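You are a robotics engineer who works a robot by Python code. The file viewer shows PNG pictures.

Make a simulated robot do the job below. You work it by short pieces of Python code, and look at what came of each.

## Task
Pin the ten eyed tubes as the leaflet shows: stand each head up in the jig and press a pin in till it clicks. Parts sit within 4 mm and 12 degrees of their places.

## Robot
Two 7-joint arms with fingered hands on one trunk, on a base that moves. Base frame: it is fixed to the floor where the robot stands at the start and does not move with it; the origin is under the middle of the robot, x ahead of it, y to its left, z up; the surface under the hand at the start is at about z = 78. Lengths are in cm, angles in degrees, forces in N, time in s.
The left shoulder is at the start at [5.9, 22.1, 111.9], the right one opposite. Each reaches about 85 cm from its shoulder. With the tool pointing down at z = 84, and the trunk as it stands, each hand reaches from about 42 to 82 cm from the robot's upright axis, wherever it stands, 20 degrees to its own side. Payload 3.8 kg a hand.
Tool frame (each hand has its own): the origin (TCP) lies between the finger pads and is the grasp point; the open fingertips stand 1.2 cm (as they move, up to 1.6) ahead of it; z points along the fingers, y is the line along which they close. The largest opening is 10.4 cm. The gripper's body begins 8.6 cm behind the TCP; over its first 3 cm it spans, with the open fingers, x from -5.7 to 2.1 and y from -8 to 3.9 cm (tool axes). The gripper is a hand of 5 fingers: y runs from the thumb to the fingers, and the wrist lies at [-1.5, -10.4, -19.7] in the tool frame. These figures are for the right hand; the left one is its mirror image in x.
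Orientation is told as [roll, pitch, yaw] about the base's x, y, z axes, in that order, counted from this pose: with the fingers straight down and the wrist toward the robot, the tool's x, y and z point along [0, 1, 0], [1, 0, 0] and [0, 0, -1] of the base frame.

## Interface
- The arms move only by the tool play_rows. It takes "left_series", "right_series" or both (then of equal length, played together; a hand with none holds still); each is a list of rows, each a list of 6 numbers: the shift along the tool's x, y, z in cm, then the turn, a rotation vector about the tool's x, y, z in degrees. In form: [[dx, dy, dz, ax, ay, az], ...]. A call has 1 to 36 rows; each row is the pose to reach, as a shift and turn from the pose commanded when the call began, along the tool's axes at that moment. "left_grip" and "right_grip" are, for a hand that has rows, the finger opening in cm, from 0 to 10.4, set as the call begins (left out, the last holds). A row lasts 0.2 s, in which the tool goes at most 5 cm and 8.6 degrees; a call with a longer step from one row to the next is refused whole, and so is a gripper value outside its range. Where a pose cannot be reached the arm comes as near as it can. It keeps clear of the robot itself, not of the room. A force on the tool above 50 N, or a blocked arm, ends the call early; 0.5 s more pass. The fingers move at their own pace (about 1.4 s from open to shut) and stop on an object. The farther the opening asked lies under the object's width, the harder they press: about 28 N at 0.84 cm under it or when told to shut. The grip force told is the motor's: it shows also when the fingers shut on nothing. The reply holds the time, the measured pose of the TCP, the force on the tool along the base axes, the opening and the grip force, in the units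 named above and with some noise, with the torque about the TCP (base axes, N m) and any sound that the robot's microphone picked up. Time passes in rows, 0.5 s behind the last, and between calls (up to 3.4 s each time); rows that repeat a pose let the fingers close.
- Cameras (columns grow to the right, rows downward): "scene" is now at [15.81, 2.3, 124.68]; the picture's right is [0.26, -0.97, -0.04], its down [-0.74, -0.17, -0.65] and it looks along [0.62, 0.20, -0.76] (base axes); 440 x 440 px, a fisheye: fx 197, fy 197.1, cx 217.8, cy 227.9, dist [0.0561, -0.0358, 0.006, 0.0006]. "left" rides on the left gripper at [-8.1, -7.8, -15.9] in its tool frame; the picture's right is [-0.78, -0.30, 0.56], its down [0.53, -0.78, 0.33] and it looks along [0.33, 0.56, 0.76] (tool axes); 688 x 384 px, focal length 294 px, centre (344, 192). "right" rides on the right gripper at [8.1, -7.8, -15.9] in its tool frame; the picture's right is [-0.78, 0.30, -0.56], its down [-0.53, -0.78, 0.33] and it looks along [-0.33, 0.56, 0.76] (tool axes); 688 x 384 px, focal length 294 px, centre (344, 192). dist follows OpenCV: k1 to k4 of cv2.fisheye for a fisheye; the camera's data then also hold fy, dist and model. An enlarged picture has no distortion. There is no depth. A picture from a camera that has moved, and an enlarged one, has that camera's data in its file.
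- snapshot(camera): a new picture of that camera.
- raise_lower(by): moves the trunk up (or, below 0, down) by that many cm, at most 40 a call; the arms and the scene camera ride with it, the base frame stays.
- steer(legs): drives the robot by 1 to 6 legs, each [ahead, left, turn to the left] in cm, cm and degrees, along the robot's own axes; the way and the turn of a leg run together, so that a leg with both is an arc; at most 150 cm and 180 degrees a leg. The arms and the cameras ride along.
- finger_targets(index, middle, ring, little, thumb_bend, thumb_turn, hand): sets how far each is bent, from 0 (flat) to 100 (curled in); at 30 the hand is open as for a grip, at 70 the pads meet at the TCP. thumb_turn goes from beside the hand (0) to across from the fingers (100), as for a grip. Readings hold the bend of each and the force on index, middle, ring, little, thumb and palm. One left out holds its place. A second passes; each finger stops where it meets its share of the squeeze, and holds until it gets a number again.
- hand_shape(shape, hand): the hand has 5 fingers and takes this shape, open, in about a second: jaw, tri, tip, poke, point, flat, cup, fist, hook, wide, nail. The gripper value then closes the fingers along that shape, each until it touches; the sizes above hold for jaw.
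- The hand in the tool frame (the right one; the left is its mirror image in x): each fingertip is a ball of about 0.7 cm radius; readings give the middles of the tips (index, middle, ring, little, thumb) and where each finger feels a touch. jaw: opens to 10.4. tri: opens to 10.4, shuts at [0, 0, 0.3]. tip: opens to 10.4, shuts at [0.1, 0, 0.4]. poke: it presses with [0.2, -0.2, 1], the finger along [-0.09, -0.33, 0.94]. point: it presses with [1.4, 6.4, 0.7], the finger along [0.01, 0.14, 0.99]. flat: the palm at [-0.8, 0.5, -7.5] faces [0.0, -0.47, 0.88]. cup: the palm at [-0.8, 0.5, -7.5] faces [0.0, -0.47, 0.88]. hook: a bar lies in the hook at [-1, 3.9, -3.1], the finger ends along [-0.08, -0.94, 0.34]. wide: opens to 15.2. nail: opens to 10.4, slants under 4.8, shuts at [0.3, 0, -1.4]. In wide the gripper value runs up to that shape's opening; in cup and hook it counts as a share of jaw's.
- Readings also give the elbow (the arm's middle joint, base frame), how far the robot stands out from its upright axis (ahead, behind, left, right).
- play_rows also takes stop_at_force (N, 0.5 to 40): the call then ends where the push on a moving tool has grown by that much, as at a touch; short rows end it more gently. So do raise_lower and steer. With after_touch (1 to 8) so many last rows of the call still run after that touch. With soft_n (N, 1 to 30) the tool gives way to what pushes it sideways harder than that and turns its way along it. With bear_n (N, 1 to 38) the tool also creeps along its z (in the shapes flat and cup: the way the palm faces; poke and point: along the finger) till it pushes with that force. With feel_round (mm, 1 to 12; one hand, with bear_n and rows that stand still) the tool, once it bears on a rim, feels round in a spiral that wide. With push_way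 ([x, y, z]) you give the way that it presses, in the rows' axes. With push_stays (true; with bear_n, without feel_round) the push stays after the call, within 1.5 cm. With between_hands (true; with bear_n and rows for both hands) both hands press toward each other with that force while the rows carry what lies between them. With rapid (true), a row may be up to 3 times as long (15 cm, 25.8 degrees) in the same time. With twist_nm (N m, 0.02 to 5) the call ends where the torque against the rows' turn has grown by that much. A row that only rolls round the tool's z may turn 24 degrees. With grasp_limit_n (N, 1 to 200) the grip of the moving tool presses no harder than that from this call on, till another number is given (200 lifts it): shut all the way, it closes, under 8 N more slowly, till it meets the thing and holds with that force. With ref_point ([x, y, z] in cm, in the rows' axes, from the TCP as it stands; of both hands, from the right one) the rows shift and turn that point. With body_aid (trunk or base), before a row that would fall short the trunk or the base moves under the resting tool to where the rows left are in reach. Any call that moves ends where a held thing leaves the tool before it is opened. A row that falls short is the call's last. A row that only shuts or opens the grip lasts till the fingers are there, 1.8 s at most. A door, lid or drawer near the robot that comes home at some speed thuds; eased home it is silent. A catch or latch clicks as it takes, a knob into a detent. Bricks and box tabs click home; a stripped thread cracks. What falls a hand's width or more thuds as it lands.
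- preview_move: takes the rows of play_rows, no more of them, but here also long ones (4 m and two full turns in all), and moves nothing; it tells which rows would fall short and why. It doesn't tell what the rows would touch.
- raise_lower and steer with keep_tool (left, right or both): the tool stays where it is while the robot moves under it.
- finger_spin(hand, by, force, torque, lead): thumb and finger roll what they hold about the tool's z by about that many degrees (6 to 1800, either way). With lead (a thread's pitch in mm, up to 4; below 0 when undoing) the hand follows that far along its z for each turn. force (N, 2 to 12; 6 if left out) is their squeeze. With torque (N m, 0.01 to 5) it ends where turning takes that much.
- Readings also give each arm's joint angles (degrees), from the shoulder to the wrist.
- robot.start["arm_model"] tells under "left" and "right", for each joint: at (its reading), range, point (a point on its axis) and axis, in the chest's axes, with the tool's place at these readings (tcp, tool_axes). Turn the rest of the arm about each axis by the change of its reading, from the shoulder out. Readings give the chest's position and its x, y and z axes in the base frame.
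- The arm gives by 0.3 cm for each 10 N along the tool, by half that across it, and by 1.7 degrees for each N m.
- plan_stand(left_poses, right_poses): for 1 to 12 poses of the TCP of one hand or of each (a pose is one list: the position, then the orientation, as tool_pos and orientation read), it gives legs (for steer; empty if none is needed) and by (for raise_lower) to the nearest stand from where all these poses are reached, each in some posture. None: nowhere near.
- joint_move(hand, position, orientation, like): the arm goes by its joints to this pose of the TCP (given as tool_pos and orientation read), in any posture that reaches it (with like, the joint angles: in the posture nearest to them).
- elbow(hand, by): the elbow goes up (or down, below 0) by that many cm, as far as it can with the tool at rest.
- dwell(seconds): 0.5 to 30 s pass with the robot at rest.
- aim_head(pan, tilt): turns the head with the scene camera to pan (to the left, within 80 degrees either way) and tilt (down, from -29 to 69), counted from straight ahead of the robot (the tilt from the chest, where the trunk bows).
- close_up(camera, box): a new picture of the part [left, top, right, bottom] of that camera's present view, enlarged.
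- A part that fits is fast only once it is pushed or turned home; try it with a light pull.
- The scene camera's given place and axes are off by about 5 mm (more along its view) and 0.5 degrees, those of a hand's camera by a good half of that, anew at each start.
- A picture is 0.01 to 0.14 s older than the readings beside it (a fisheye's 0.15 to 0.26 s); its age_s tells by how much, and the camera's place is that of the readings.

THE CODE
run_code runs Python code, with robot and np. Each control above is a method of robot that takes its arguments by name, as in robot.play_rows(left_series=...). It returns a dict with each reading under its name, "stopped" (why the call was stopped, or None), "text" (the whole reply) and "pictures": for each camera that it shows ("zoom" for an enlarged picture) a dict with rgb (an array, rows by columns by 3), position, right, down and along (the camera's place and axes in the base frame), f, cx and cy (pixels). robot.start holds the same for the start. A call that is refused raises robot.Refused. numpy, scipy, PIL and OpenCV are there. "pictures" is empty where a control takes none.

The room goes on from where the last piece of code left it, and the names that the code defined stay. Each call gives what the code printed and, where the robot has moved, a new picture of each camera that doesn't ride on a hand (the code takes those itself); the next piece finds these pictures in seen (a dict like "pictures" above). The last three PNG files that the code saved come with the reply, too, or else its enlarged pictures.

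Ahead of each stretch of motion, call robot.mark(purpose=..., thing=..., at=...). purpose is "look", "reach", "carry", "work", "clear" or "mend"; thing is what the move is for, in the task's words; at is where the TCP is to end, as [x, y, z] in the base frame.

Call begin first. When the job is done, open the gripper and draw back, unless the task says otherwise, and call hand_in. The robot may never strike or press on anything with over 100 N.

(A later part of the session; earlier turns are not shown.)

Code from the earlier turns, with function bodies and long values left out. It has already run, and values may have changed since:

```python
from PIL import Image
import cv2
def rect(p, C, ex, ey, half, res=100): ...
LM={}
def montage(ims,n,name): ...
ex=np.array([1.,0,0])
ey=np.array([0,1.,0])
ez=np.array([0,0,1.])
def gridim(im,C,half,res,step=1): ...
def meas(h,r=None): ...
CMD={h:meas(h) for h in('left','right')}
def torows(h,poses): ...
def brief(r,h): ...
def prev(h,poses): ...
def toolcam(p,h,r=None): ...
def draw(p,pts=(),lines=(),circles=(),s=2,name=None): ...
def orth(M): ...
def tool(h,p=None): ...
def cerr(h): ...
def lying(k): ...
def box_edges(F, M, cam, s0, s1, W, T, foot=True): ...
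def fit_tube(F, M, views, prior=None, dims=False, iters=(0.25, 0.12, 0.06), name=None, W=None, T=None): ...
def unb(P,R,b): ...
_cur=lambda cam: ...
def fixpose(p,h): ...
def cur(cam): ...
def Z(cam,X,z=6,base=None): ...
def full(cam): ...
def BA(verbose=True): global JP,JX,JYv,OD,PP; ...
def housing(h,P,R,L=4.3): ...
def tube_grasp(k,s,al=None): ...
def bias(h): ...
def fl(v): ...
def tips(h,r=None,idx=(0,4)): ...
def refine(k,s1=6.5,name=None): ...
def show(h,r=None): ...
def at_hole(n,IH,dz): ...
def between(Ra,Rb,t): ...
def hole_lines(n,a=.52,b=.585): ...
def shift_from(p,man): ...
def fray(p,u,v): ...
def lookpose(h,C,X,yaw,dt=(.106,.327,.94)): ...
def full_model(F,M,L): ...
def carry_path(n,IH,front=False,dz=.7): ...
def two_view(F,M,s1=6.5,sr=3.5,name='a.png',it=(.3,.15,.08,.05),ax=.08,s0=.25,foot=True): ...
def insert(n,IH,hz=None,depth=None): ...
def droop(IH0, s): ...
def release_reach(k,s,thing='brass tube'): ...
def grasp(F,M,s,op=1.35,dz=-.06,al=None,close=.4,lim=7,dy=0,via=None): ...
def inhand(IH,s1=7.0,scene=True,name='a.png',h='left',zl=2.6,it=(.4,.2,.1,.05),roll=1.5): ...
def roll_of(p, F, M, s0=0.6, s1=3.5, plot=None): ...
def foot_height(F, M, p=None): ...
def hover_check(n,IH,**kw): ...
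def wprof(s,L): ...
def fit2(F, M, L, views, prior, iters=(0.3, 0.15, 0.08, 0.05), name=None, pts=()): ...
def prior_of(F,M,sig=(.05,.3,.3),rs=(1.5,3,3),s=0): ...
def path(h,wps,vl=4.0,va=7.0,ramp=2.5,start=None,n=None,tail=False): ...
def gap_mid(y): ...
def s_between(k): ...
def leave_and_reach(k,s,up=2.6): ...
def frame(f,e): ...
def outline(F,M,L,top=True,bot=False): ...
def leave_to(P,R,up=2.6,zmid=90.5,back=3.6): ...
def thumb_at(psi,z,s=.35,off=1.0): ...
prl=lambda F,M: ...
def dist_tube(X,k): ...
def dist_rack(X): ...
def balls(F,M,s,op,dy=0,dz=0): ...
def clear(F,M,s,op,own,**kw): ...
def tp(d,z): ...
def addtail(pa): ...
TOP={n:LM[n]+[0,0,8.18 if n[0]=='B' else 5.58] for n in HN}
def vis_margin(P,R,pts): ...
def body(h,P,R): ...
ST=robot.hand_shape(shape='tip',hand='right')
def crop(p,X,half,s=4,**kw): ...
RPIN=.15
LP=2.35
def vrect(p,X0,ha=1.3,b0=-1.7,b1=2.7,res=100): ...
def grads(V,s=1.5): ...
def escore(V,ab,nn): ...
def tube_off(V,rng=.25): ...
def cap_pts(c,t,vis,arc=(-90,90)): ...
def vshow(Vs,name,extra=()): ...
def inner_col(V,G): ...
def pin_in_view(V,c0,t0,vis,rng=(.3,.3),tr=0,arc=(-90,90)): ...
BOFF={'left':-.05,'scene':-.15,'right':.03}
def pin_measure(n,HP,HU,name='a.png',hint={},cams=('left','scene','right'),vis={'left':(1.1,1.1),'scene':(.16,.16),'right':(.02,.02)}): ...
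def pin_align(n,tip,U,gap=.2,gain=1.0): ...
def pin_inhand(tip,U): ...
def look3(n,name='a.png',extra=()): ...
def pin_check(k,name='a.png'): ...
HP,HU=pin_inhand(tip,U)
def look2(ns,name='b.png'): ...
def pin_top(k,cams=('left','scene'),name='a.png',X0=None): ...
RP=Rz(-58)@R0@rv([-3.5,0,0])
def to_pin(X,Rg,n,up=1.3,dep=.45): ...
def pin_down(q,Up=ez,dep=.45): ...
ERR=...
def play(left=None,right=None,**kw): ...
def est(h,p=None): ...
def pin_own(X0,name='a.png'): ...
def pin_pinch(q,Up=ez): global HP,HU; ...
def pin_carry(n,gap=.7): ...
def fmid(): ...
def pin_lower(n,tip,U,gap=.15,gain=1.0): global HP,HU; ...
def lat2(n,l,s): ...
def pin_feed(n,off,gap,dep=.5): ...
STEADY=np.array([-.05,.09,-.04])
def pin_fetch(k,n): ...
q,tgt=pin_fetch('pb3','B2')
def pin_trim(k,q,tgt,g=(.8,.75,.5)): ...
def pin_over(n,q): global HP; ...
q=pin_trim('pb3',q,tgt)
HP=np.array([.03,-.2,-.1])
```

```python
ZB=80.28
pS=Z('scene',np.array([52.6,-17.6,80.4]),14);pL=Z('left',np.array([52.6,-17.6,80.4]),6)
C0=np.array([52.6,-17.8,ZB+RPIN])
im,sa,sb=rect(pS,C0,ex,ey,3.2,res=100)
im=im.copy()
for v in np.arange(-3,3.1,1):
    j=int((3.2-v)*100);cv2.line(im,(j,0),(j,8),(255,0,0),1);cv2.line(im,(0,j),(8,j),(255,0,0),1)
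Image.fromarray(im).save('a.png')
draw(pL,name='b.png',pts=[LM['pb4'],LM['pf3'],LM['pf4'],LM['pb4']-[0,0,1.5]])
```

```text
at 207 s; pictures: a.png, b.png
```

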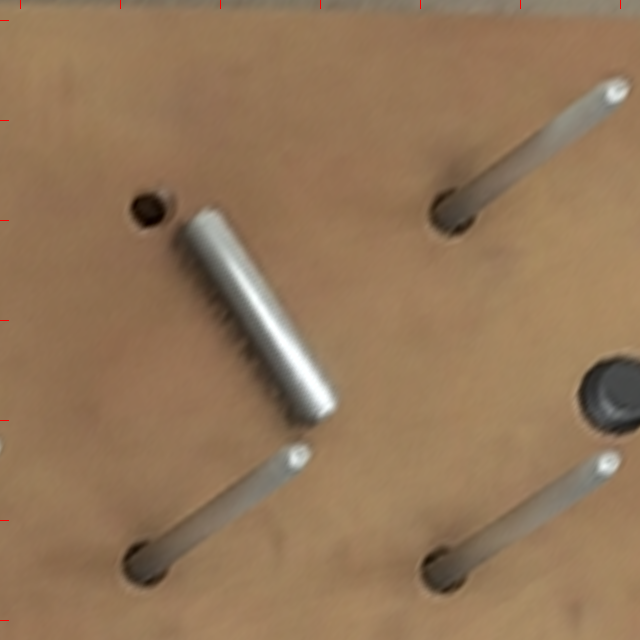

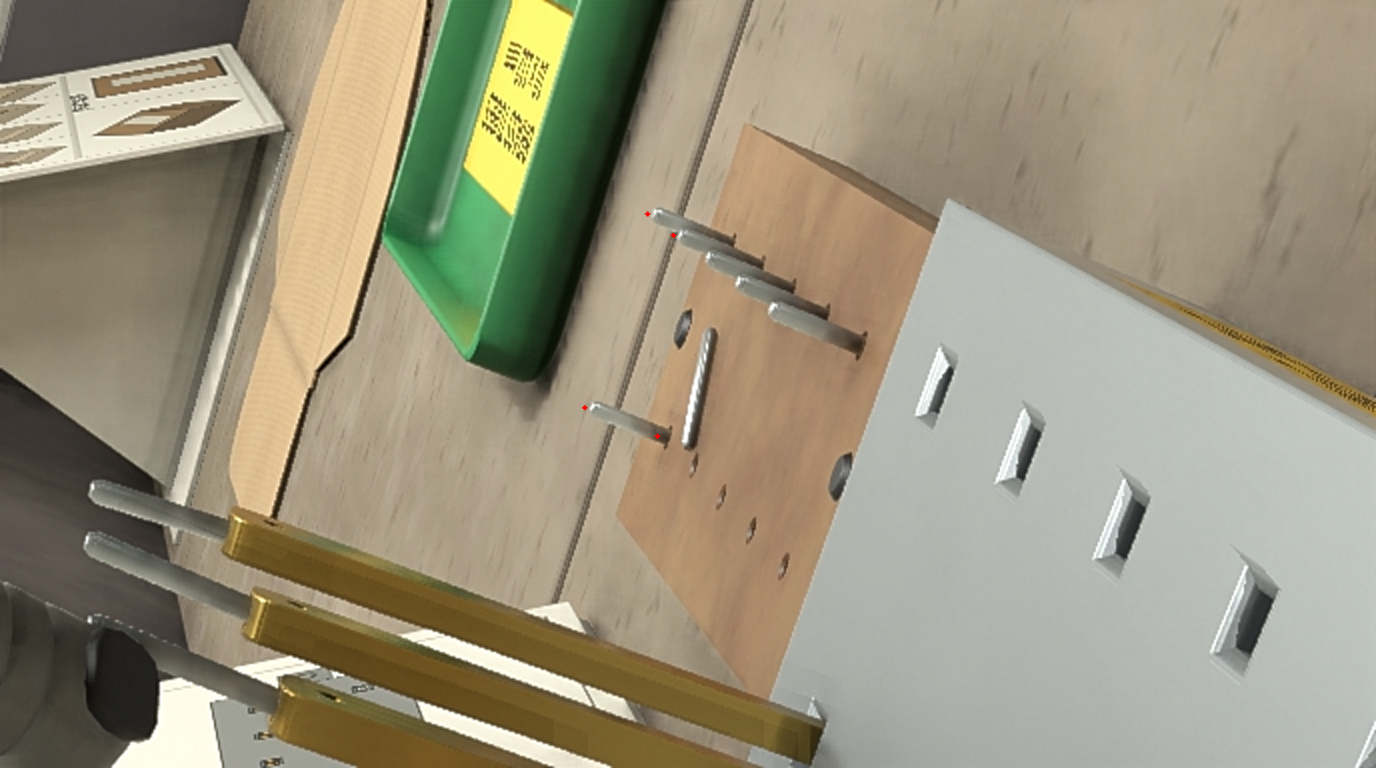

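```python
PC=np.array([.10,.0,.37])
def pin_fetch(k,n,release=True,op=1.0,purpose='reach'):
    if release:
        robot.mark(purpose='clear',thing='pin',at=fl(CMD['right'][0]+[0,0,2]))
        r=play(right=[CMD['right']],right_grip=op)
    pa,Pg=to_pin(LM[k],RP,n,up=1.4)
    robot.mark(purpose=purpose,thing='pin',at=fl(Pg))
    r=play(right=pa,right_grip=op);q=pin_own(LM[k],'b.png')
    q=q-.7*RP.T@(STEADY-ERR['right'][-1])*[1,1,0]
    tgt=pin_down(q+[-.04,-.06,0]);q=pin_own(LM[k]);print('off',q-tgt)
    T=tips('right')+RP[:,1]*.09
    montage([crop(Z('left',LM[k],6),LM[k],2.0,circles=[(t,.7) for t in T],pts=[LM[k]])],2,'b.png')
    return q,tgt
STEADY=np.array([0,.09,-.1])
q,tgt=pin_fetch('pb4','B1',release=False,op=.95,purpose='mend')
```

```text
t=210.5 right pos [ 53.72 -19.33  83.08] err [ 0.01  0.04 -0.02] rot [ 0.07 -0.31  0.22] F [-0.5, 0.4, -0.2] M [-0.02, 0.0, 0.01] w 0.93 g 0.1 stopped None
   > right joints allow a turn about the tool's z of: [280.0, -70.0]
  pin in tool: own [-0.05 -0.01  1.25] pose [0.06 0.01 1.27] score 0.25
t=211.6 right pos [ 53.58 -19.47  81.81] err [0.03 0.02 0.04] rot [ 0.07 -0.31  0.22] F [0.3, 0.2, -0.3] M [0.0, 0.02, 0.01] w 0.93 g 0.2 stopped None
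   > right joints allow a turn about the tool's z of: [280.0, -70.0]
  tips [[0.12, 1.18, 0.37], [-0.89, -0.38, -4.68], [-0.03, -1.29, 0.25]] forces [0.0, 0.0, 0.1, 0.0, 0.1, 0.0] touch None
  pin in tool: own [ 0.23  0.1  -0.04] pose [ 0.28  0.06 -0.03] score 0.36
off [0.13 0.08 0.04]
at 212 s; pictures: scene, a.png, b.png
```

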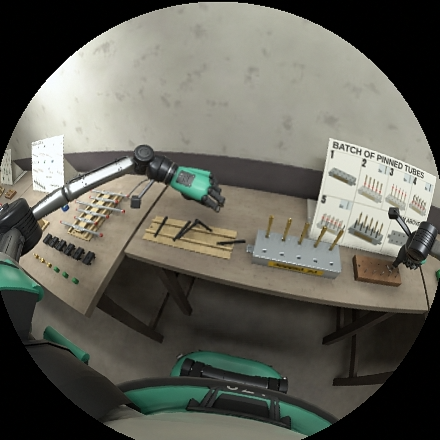

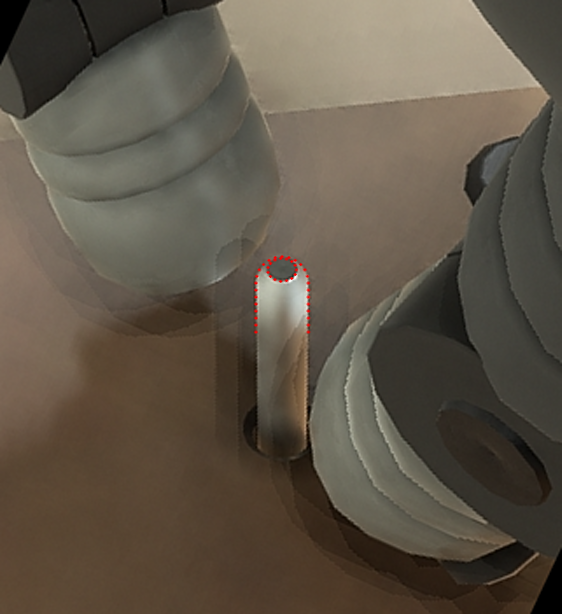

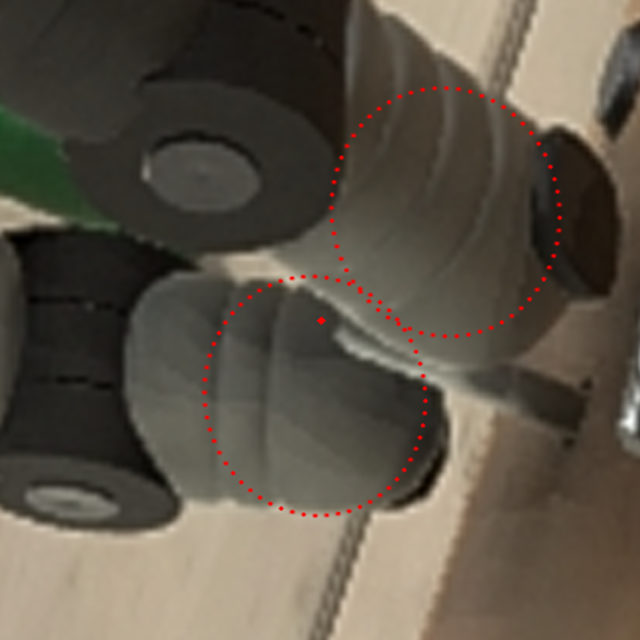

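```python
PC=np.array([.13,.0,.37]);tgt=PC+.45*(RP.T@ez)
q=pin_trim('pb4',q,tgt)
def pin_pinch(q,Up=ez,lim=2.5):
    global HP,HU
    r=play(right=[CMD['right']],right_grip=.05,grasp_limit_n=lim);show('right')
    HP=np.array([q[0]-.04,fmid()[1]+.09,q[2]]);HU=CMD['right'][1].T@Up
    return pin_state()
def pin_state():
    r=ST;ff=r['right_finger forces'];T=np.array(r['right_fingertips']);tc=r.get('right_touch')
    if min(ff[0],ff[4])<1.0 or not tc or tc[0] is None or tc[4] is None: print('weak pinch');return False
    dx=(tc[0][0]+tc[4][0]-T[0,0]-T[4,0])/2;gp=np.linalg.norm(T[0]-T[4]);print('  pin off the middle %.2f, tips apart %.2f, crossed %.2f'%(dx,gp,T[0,0]-T[4,0]))
    return abs(dx)<.2 and gp>1.22
def pin_draw():
    Pc,Rc=CMD['right'];robot.mark(purpose='carry',thing='pin',at=fl(Pc+[0,0,1.3]))
    r=play(right=[(Pc+[0,0,z],Rc) for z in (.25,.65,1.05,1.3)]);show('right');return pin_state()
def pin_view(name='a.png'):
    P,R=est('right');X=P+R@HP-[0,0,1.0]
    montage([crop(Z(c,X,z),X,2.0) for c,z in(('left',6),('right',5))],2,name)
if abs((q-tgt)[0])<.07 and abs((q-tgt)[1])<.14:
    ok=pin_pinch(q)
    if ok: ok=pin_draw()
    pin_view()
```

```text
t=212.1 right pos [ 53.6  -19.47  81.76] err [-0.05  0.03  0.01] rot [ 0.07 -0.31  0.22] F [0.0, -0.2, -0.2] M [0.02, -0.01, 0.0] w 0.93 g 0.0 stopped None
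   > right joints allow a turn about the tool's z of: [280.0, -70.0]
  pin in tool: own [ 0.2   0.11 -0.05] pose [ 0.22  0.01 -0.04] score 0.34
off [0.07 0.08 0.03]
t=213.1 right pos [ 53.6  -19.48  81.78] err [-0.05  0.02  0.03] rot [ 0.07 -0.31  0.22] F [0.2, -0.5, 0.6] M [0.0, 0.05, 0.01] w 0.02 g 2.6 stopped None
   > left_mean force: [0.02, -0.07, 0.06]
   > right_mean force: [0.14, -0.01, 0.0]
   > right joints allow a turn about the tool's z of: [280.0, -70.0]
  tips [[0.2, 0.55, 0.5], [-0.9, -0.4, -4.81], [-0.03, -0.88, 0.33]] forces [2.1, 0.0, 0.0, 0.0, 1.8, 0.1] touch [[0.23, 0.02, 0.35], None, None, None, [0.21, -0.29, 0.27]]
  pin off the middle 0.14, tips apart 1.46, crossed 0.23
t=214.4 right pos [ 53.48 -19.38  82.95] err [-0.17  0.12 -0.1 ] rot [ 0.07 -0.31  0.22] F [-0.2, -0.3, 0.0] M [-0.02, -0.01, -0.01] w 0.02 g 2.1 stopped None
   > right joints allow a turn about the tool's z of: [280.0, -70.0]
  tips [[0.13, 0.59, 0.49], [-0.9, -0.41, -5.29], [0.03, -0.83, 0.29]] forces [2.7, 0.0, 0.0, 0.1, 2.7, 0.0] touch [[0.23, -0.01, 0.43], None, None, None, [0.24, -0.16, 0.39]]
  pin off the middle 0.15, tips apart 1.44, crossed 0.10
at 214 s; pictures: scene, b.png, a.png
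```

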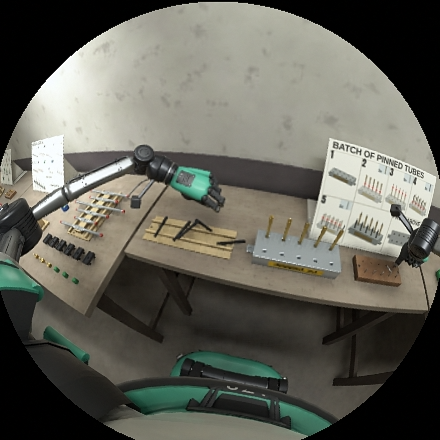

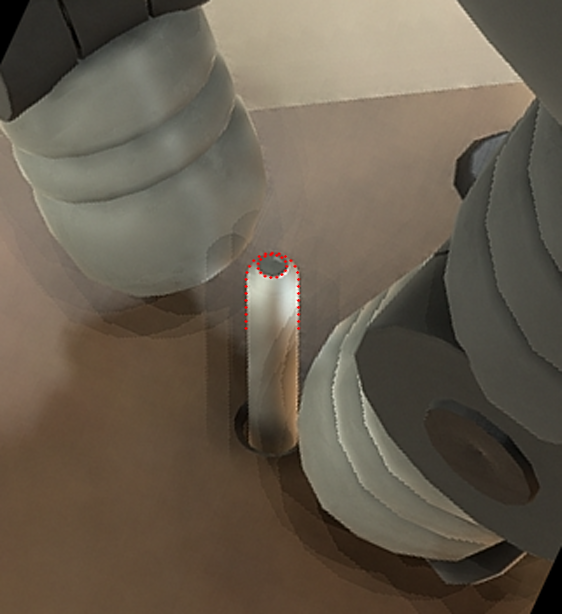

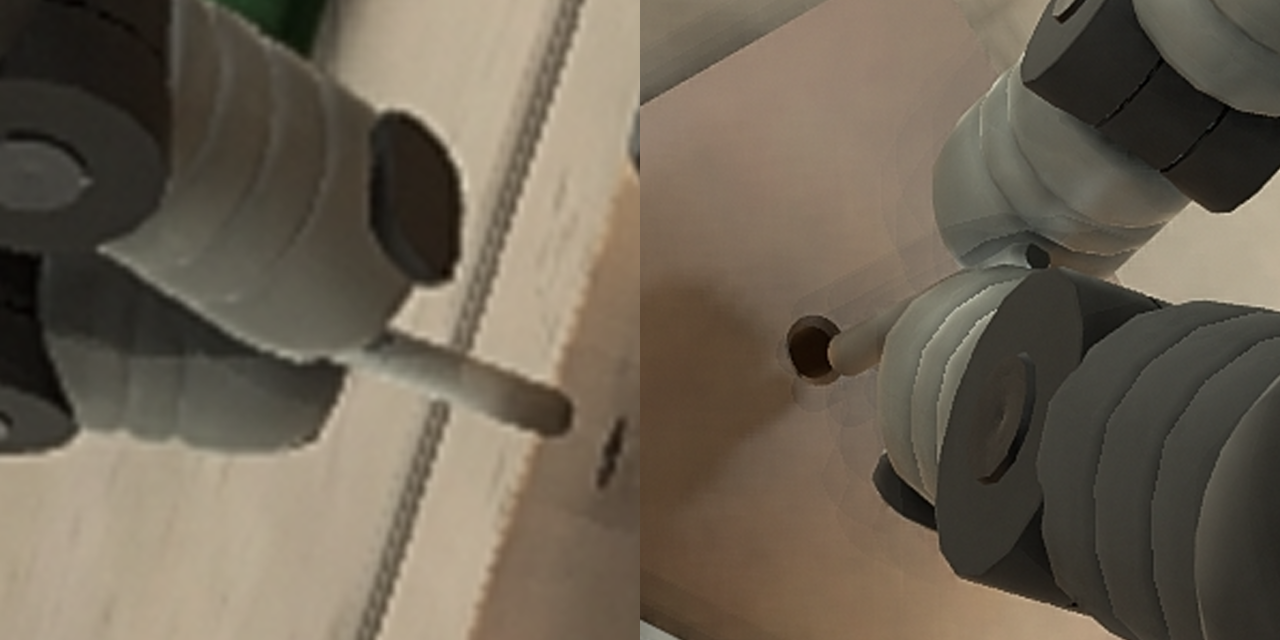

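```python
PC=np.array([.09,.0,.37])
def pin_carry(n,gap=.7):
    Pc,Rc=CMD['right'];Ph=TOP[n]+[0,0,LP+gap]-RP@HP-STEADY
    zt_=95.7 if n[0]=='B' else 93.1;xm=Ph[0] if n[0]=='B' else 50.0
    w=[(Pc+[0,.3,2.7],between(Rc,RP,.3)),(np.array([(xm+Pc[0])/2,-3,zt_-2.5]),RP)]
    if Ph[1]>7: w+=[(np.array([xm,2.0,zt_]),RP)]
    w+=[(np.array([xm,Ph[1]-2.6,zt_]),RP),(Ph+[0,0,1.0],RP)]
    pa=path('right',w,vl=4.0)+[(Ph+[0,0,z],RP) for z in (.35,.06,0)]
    robot.mark(purpose='carry',thing='pin',at=fl(Ph))
    r=play(right=pa);show('right');return pin_state()
tip,U,Vs=pin_over('B1',q)
```

```text
t=218.2 right pos [55.17 18.24 93.4 ] err [-0.    0.19  0.05] rot [-0.03 -0.14  0.11] F [-0.2, 0.1, 0.3] M [0.03, -0.02, 0.0] w 0.02 g 2.4 stopped None
   > right joints allow a turn about the tool's z of: [240.0, -110.0]
  tips [[0.11, 0.46, 0.49], [-0.9, -0.41, -5.29], [0.03, -0.83, 0.29]] forces [2.4, 0.1, 0.0, 0.0, 2.4, 0.0] touch [[0.3, 0.01, 0.45], None, None, None, [0.21, -0.2, 0.34]]
  pin off the middle 0.18, tips apart 1.31, crossed 0.08
  left: tube off 0.083 dw 0.015 pin lateral -0.052 b 0.83 tilt -2.8 score 0.516
  scene: tube off 0.020 dw 0.020 pin lateral -0.153 b 0.72 tilt -1.6 score 0.177
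  right: tube off -0.037 dw 0.005 pin lateral 0.083 b 0.36 tilt -4.1 score 0.321
  res [2.1, 0.1, 1.0, -0.5, -0.8, -1.4, 0.3, 2.2, 0.5, 0.1, 0.4, -0.3]
  tip-bore [-0.032, 0.175, 0.824] axis [0.042, -0.031, 0.999] top-pred [0.15 0.04 0.02]
at 218 s; pictures: scene, a.png
```

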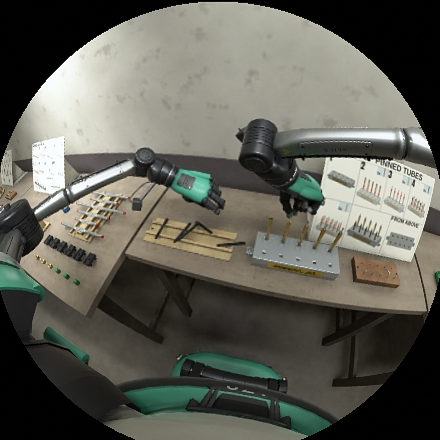

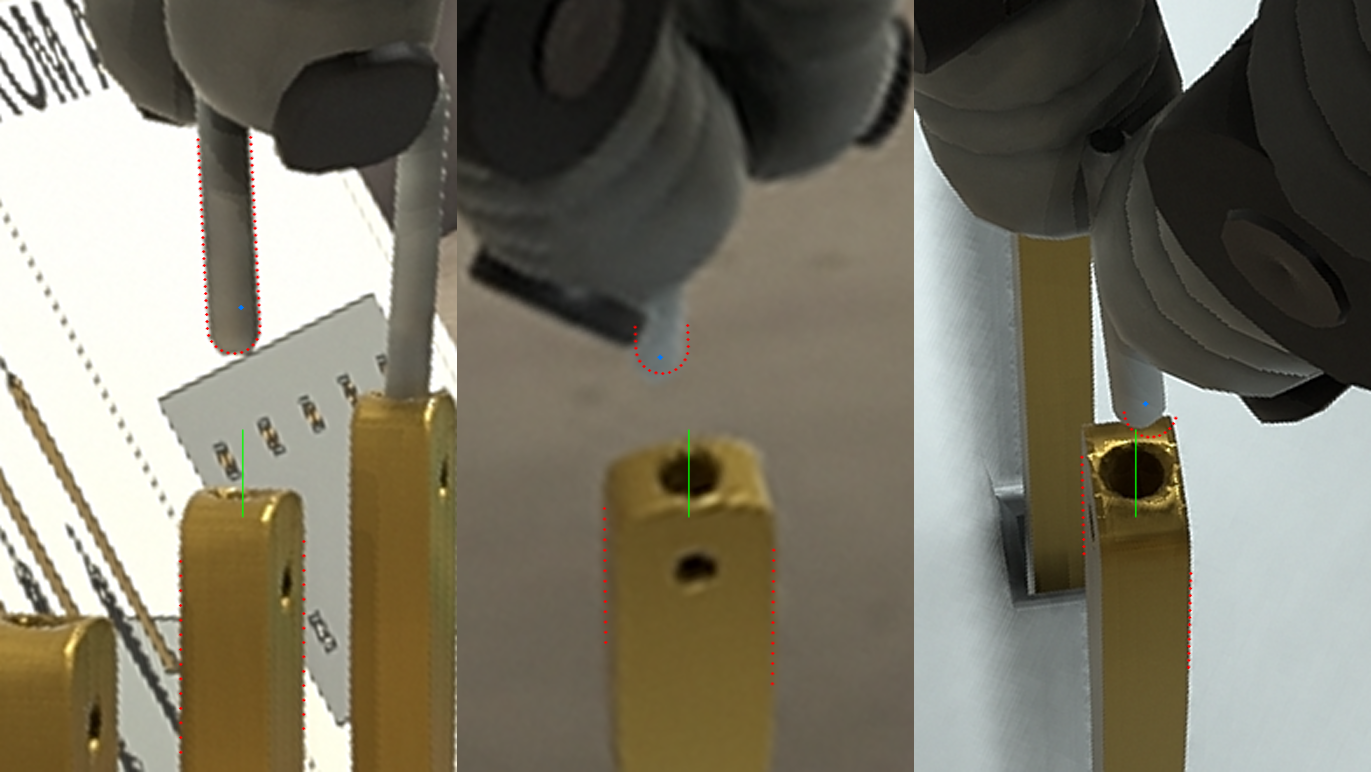

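```python
def pin_lower(n,off,gap0,U,gap=.17,gain=.8):
    global HP,HU
    tip=TOP[n]+np.r_[off,gap0];HP,HU=pin_inhand(tip,U)
    Pn,Rn=pin_align(n,tip,U,gap=gap,gain=gain);Pc,Rc=CMD['right']
    Pn=Pn-.7*(STEADY-ERR['right'][-1])*[1,1,.5]
    pa=[(Pc+(Pn-Pc)*[.7,.7,.25],between(Rc,Rn,.7)),(Pc+(Pn-Pc)*[1,1,.65],Rn),(Pc+(Pn-Pc)*[1,1,.95],Rn),(Pn,Rn)]
    r=play(right=pa);show('right')
pin_lower('B1',lat2('B1',-.052,-.16),.82,U)
tip,U,Vs=pin_measure('B1',HP,HU)
```

```text
t=219.2 right pos [55.04 18.06 92.66] err [-0.03  0.04 -0.09] rot [-0.03 -0.27 -0.01] F [0.5, 0.1, -0.3] M [0.0, 0.03, -0.02] w 0.02 g 2.4 stopped None
   > right joints allow a turn about the tool's z of: [240.0, -110.0]
  tips [[0.11, 0.46, 0.49], [-0.9, -0.41, -5.29], [0.03, -0.83, 0.29]] forces [2.4, 0.0, 0.0, 0.0, 2.5, 0.0] touch [[0.36, 0.0, 0.43], None, None, None, [0.18, -0.21, 0.28]]
  left: tube off 0.073 dw 0.015 pin lateral -0.032 b 0.12 tilt -1.3 score 0.474
  scene: tube off 0.030 dw 0.020 pin lateral -0.146 b 0.19 tilt 0.2 score 0.325
  right: tube off 0.000 dw -0.040 pin lateral 0.097 b 0.22 tilt -3.1 score 0.351
  res [2.0, 0.2, 0.1, -0.5, -0.8, -1.8, -0.7, 0.1, 0.2, -0.2, 0.2, -0.4]
  tip-bore [-0.047, 0.176, 0.114] axis [0.033, -0.056, 0.998] top-pred [ 0.01  0.01 -0.07]
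at 219 s; pictures: scene, a.png
```

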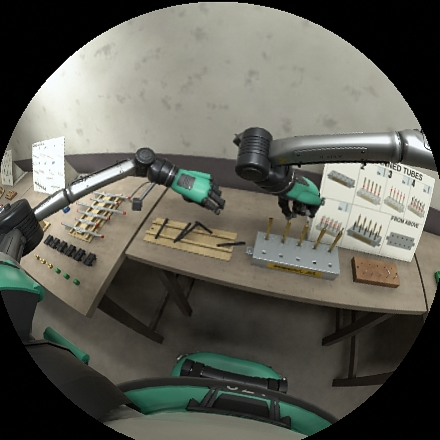

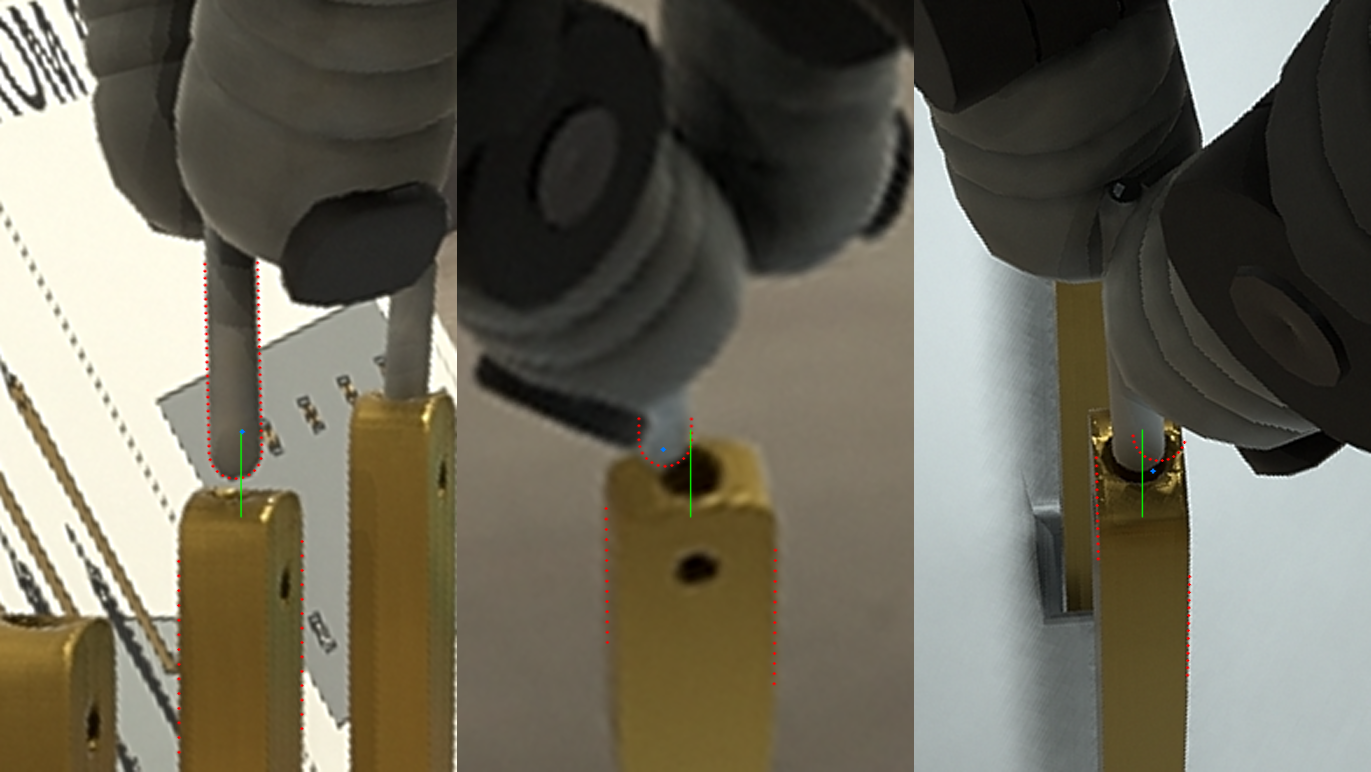

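```python
Vs=pin_feed('B1',[.01,.13],.11,dep=.48);pin_state()
```

```text
t=220.7 right pos [55.11 17.85 92.07] err [ 0.05 -0.04 -0.09] rot [ 0.02 -0.35  0.  ] F [0.1, 0.4, 1.2] M [0.01, 0.0, 0.0] w 0.02 g 2.3 stopped None
   > right joints allow a turn about the tool's z of: [240.0, -110.0]
  tips [[0.11, 0.46, 0.49], [-0.9, -0.41, -5.29], [0.03, -0.83, 0.29]] forces [2.5, 0.1, 0.0, 0.0, 2.7, 0.0] touch [[0.24, 0.05, 0.41], None, None, None, [0.15, -0.15, 0.26]]
  depth 0.48
[np.float64(-0.07), np.float64(-0.05), np.float64(-0.12)]
  pin off the middle 0.12, tips apart 1.31, crossed 0.08
at 221 s; pictures: scene, a.png
```

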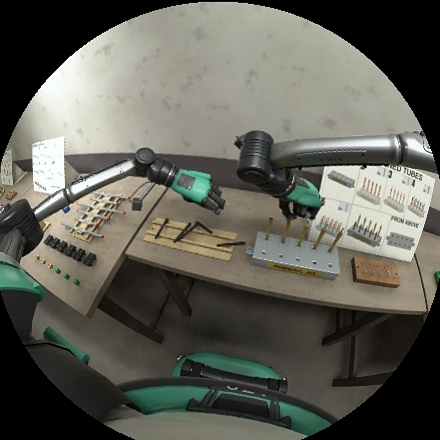

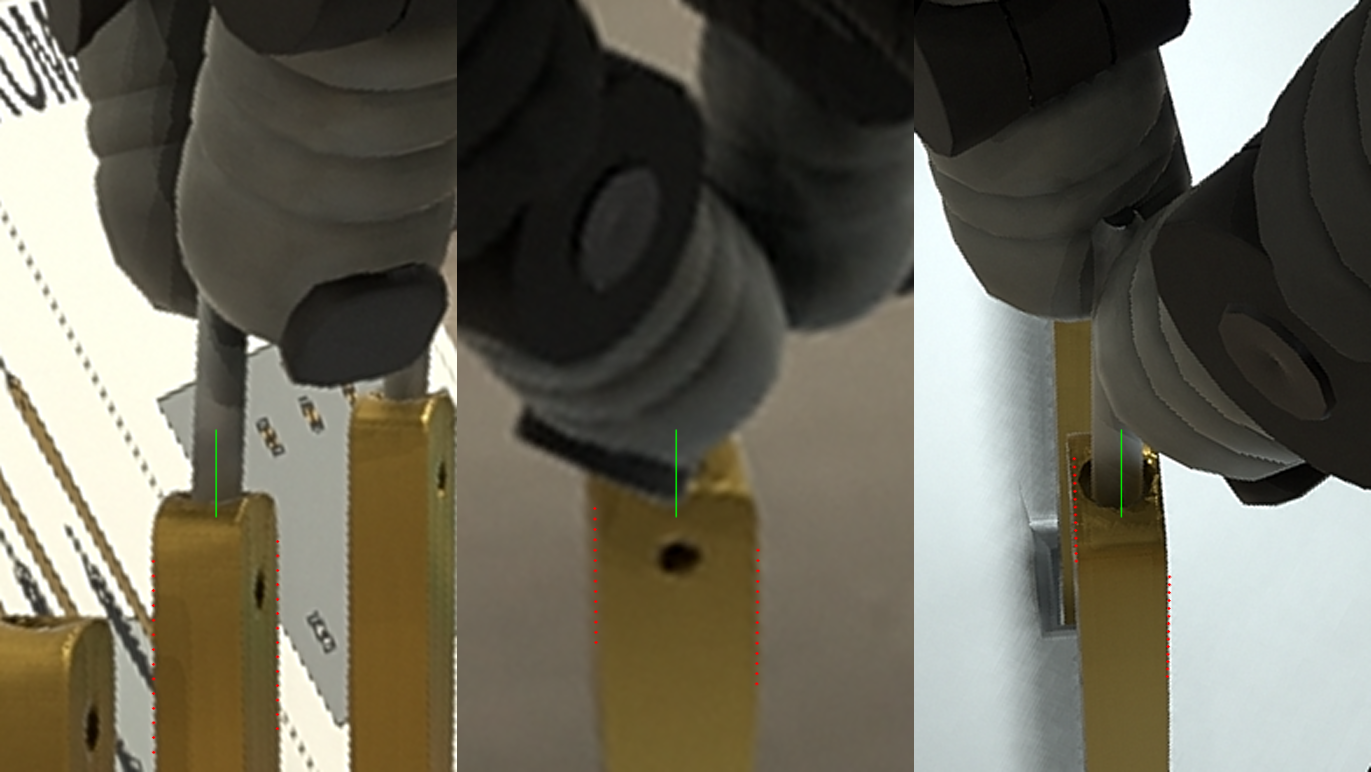

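```python
def pin_fetch(k,n,release=True,op=1.0,purpose='reach'):
    if release:
        robot.mark(purpose='clear',thing='pin',at=fl(CMD['right'][0]+[0,0,2]))
        r=play(right=[CMD['right']],right_grip=op)
    pa,Pg=to_pin(LM[k],RP,n,up=1.4)
    robot.mark(purpose=purpose,thing='pin',at=fl(Pg))
    r=play(right=pa,right_grip=op);q=pin_own(LM[k],'b.png');P,R=est('right')
    q=.5*q+.5*(R.T@(LM[k]-P)+[-.03,.06,0])
    tgt=pin_down(q);q=pin_own(LM[k]);print('off',q-tgt)
    return q,tgt
q,tgt=pin_fetch('pf0','B1')
q=pin_trim('pf0',q,tgt)
ok=False
if abs((q-tgt)[0])<.07 and abs((q-tgt)[1])<.14:
    ok=pin_pinch(q)
    if ok: ok=pin_draw()
    pin_view()
_=look2(['B4','B3','B2','B1'],'c.png')
```

```text
t=222.3 right pos [55.11 17.85 92.02] err [ 0.05 -0.04 -0.14] rot [-0.03 -0.27 -0.01] F [-0.5, 1.0, -0.5] M [-0.02, 0.01, 0.01] w 1.04 g 0.0 stopped None
   > left_mean force: [0.3, 0.11, -0.13]
   > right_mean force: [0.01, -0.18, 0.25]
   > right joints allow a turn about the tool's z of: [240.0, -110.0]
t=225.4 right pos [50.37 -7.24 82.92] err [-0.03  0.04 -0.18] rot [-0.06 -0.28  0.11] F [-0.3, -0.4, 0.0] M [-0.01, 0.0, 0.01] w 1.05 g 0.0 stopped None
   > right joints allow a turn about the tool's z of: [260.0, -80.0]
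  pin in tool: own [0.07 0.09 1.21] pose [ 0.08 -0.03  1.22] score 0.29
t=226.4 right pos [50.42 -7.49 81.66] err [-0.01 -0.1  -0.15] rot [ 0.02 -0.22  0.01] F [0.1, 0.1, -0.1] M [0.03, 0.01, -0.01] w 1.05 g 0.1 stopped None
   > right joints allow a turn about the tool's z of: [260.0, -80.0]
  tips [[0.16, 1.15, 0.43], [-0.86, -0.4, -4.7], [0.01, -1.28, 0.36]] forces [0.1, 0.0, 0.1, 0.0, 0.0, 0.0] touch None
  pin in tool: own [ 0.1 -0.  -0.1] pose [ 0.13 -0.09 -0.08] score 0.33
off [ 0.01 -0.03 -0.02]
t=227.4 right pos [50.4  -7.49 81.68] err [-0.03 -0.1  -0.13] rot [-0.01 -0.36  0.02] F [0.4, -0.9, 0.6] M [0.02, 0.03, -0.02] w 0.0 g 2.4 stopped None
   > left_mean force: [-0.15, -0.02, -0.02]
   > right_mean force: [-0.06, -0.35, 0.09]
   > right joints allow a turn about the tool's z of: [260.0, -80.0]
  tips [[0.22, 0.56, 0.38], [-0.91, -0.41, -5.06], [-0.01, -0.91, 0.27]] forces [2.8, 0.1, 0.0, 0.0, 2.8, 0.1] touch [[0.12, -0.04, 0.43], None, None, None, [0.12, -0.29, 0.43]]
  pin off the middle 0.01, tips apart 1.49, crossed 0.23
t=228.5 right pos [50.36 -7.24 83.15] err [-0.07  0.15  0.04] rot [ 0.11 -0.17  0.01] F [0.2, -0.2, -0.5] M [-0.01, 0.01, 0.02] w 0.0 g 2.7 stopped None
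   > right joints allow a turn about the tool's z of: [260.0, -80.0]
  tips [[0.22, 0.56, 0.38], [-0.89, -0.4, -5.22], [-0.01, -0.91, 0.27]] forces [2.7, 0.1, 0.1, 0.1, 2.6, 0.0] touch [[0.14, -0.01, 0.39], None, None, None, [0.11, -0.24, 0.35]]
  pin off the middle 0.02, tips apart 1.49, crossed 0.23
at 229 s; pictures: scene, b.png, a.png, c.png
```

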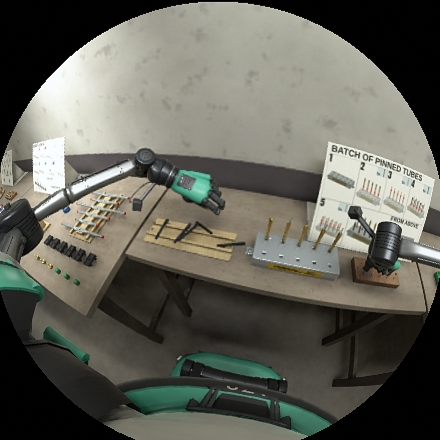

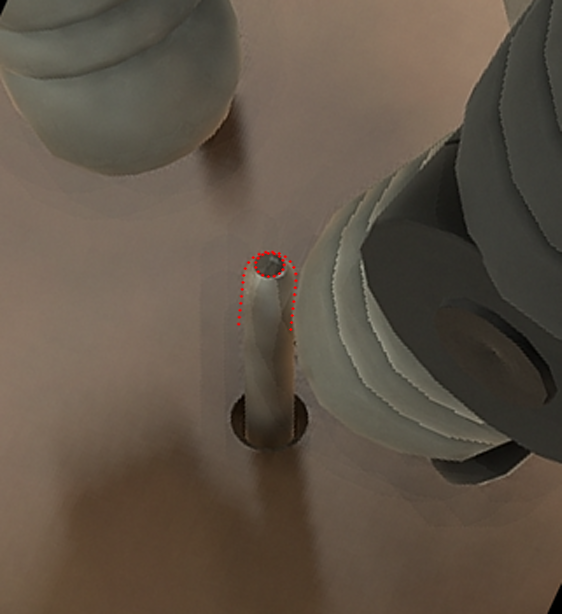

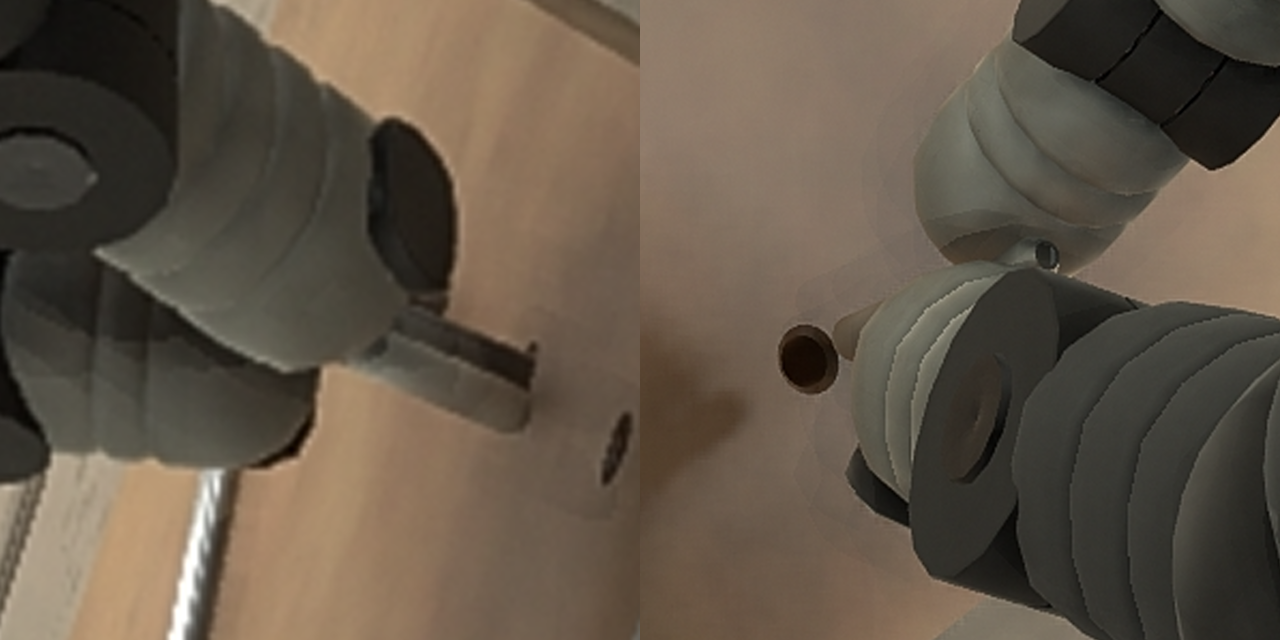

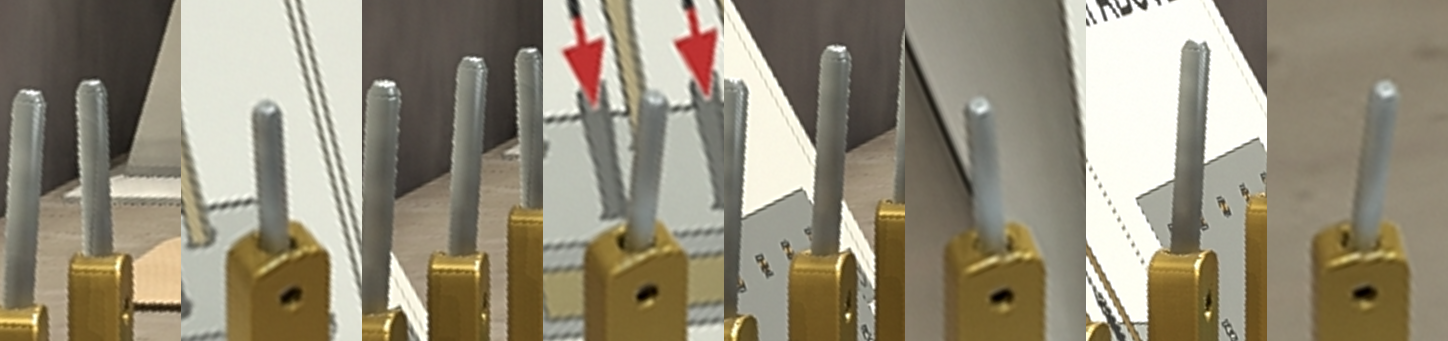

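```python
tip,U,Vs=pin_over('B0',q)
```

```text
t=232.0 right pos [55.24 22.78 93.12] err [-0.13  0.09 -0.18] rot [-0.01 -0.36  0.12] F [0.5, 0.2, -0.2] M [-0.02, 0.02, 0.0] w 0.0 g 2.9 stopped None
   > right joints allow a turn about the tool's z of: [240.0, -110.0]
  tips [[0.22, 0.56, 0.38], [-0.89, -0.4, -5.22], [-0.01, -0.91, 0.27]] forces [2.6, 0.0, 0.0, 0.0, 2.5, 0.1] touch [[0.12, 0.0, 0.34], None, None, None, [0.12, -0.29, 0.35]]
  pin off the middle 0.01, tips apart 1.49, crossed 0.23
  left: tube off 0.110 dw 0.020 pin lateral -0.085 b 0.78 tilt 1.4 score 0.500
  scene: tube off 0.015 dw 0.030 pin lateral -0.052 b 0.73 tilt 0.6 score 0.175
  right: tube off -0.085 dw 0.000 pin lateral -0.159 b 0.50 tilt 1.7 score 0.409
  res [-1.8, 0.1, 0.7, 0.9, -0.6, 2.1, -0.0, 1.7, 0.4, 0.2, -0.2, -0.1]
  tip-bore [0.123, 0.027, 0.752] axis [-0.031, -0.016, 0.999] top-pred [0.12 0.03 0.05]
at 232 s; pictures: scene, a.png
```

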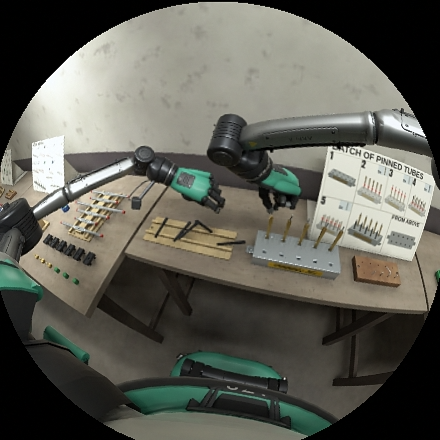

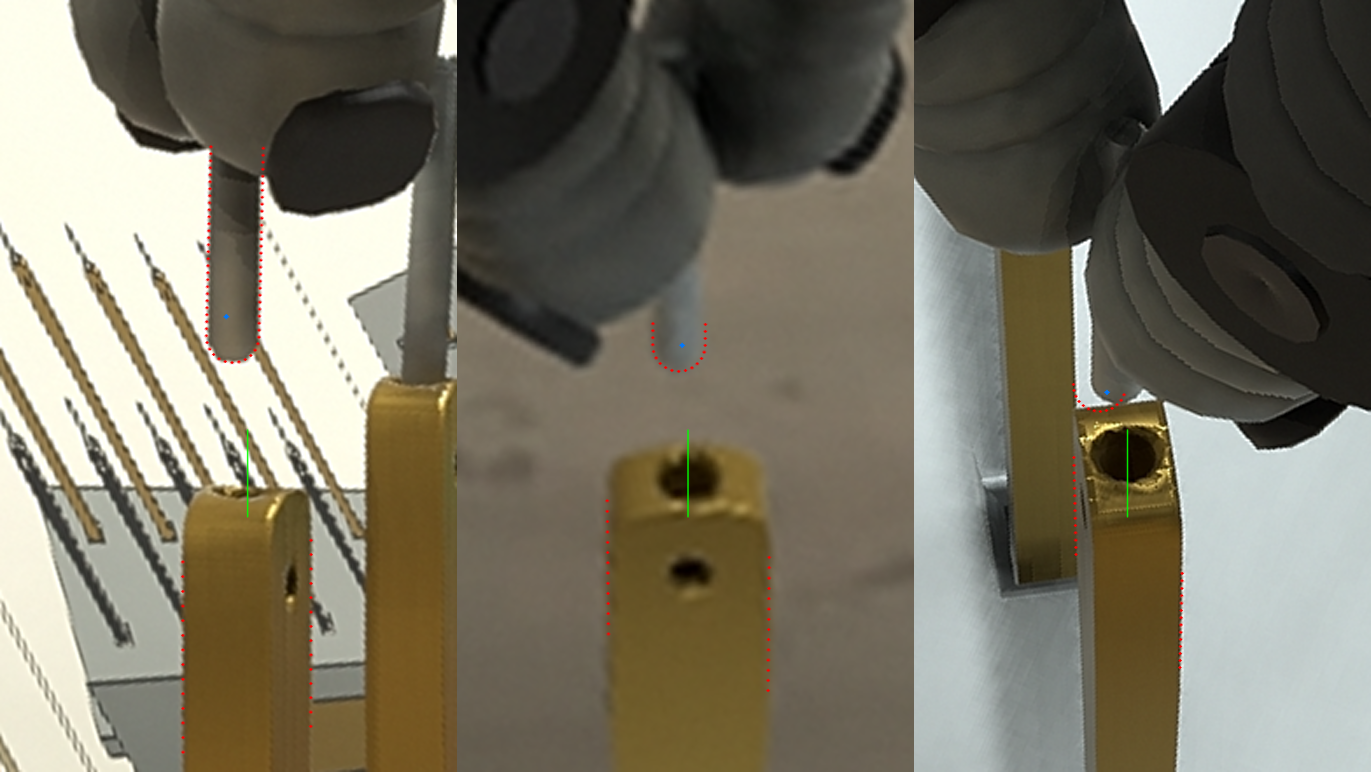

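```python
STEADY=np.array([-.04,.05,-.1])
pin_lower('B0',lat2('B0',-.085,-.052),.75,np.array([-.02,0,1.]),gap=.13,gain=0)
tip,U,Vs=pin_measure('B0',HP,HU)
```

```text
t=233.0 right pos [55.09 22.76 92.65] err [-0.14  0.09 -0.  ] rot [-0.01 -0.36  0.12] F [0.3, 0.6, 0.0] M [0.0, -0.01, 0.0] w 0.0 g 2.3 stopped None
   > right joints allow a turn about the tool's z of: [240.0, -110.0]
  tips [[0.22, 0.56, 0.38], [-0.89, -0.4, -5.22], [-0.01, -0.91, 0.27]] forces [2.6, 0.1, 0.0, 0.0, 2.4, 0.0] touch [[0.13, 0.01, 0.38], None, None, None, [0.12, -0.25, 0.38]]
  left: tube off 0.118 dw 0.015 pin lateral 0.018 b 0.15 tilt 2.1 score 0.460
  scene: tube off 0.015 dw 0.030 pin lateral -0.339 b 0.23 tilt 0.7 score 0.277
  right: tube off -0.050 dw 0.000 pin lateral 0.297 b 0.09 tilt -0.7 score 0.250
  res [3.1, 0.2, -0.3, -1.2, -1.1, -3.2, -0.7, -0.7, 0.2, 0.0, 0.2, -1.2]
  tip-bore [-0.172, 0.396, 0.186] axis [0.002, -0.148, 0.989] top-pred [-0.05  0.01  0.01]
at 233 s; pictures: scene, a.png
```

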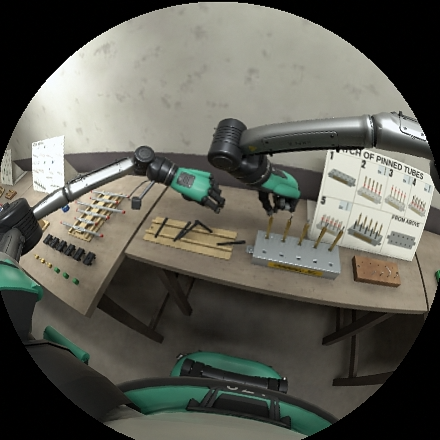

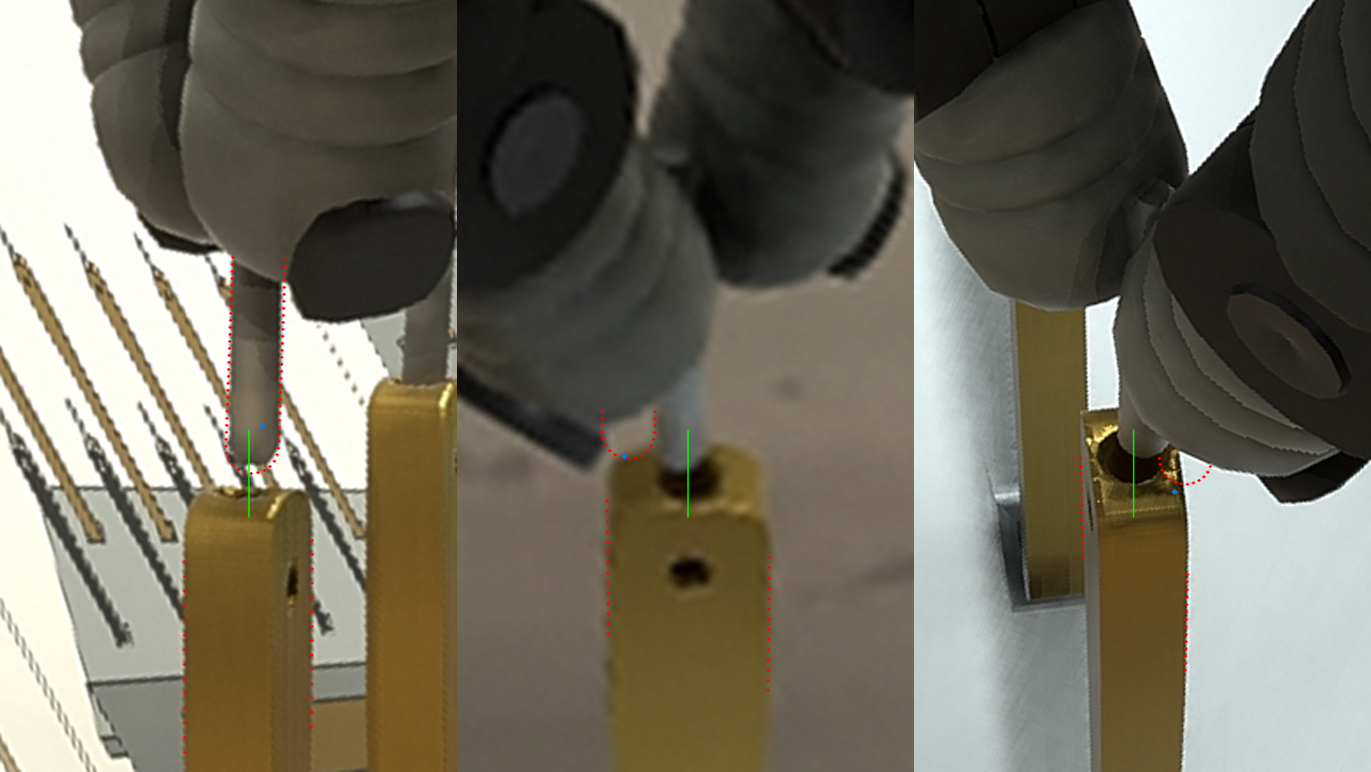

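```python
Vs=pin_feed('B0',[-.035,.03],.14,dep=.58);pin_state()
```

```text
t=234.4 right pos [55.17 22.67 91.97] err [-0.09  0.03  0.04] rot [ 0.04 -0.44  0.13] F [-0.5, -0.1, 1.8] M [-0.03, -0.03, 0.0] w 0.0 g 1.8 stopped None
   > right joints allow a turn about the tool's z of: [240.0, -110.0]
  tips [[0.22, 0.56, 0.38], [-0.89, -0.4, -5.22], [-0.01, -0.91, 0.27]] forces [2.9, 0.0, 0.1, 0.1, 2.9, 0.1] touch [[0.06, -0.01, 0.36], None, None, None, [0.15, -0.27, 0.36]]
  depth 0.55
[np.float64(0.02), np.float64(-0.09), np.float64(-0.11)]
  pin off the middle -0.00, tips apart 1.49, crossed 0.23
at 234 s; pictures: scene, a.png
```

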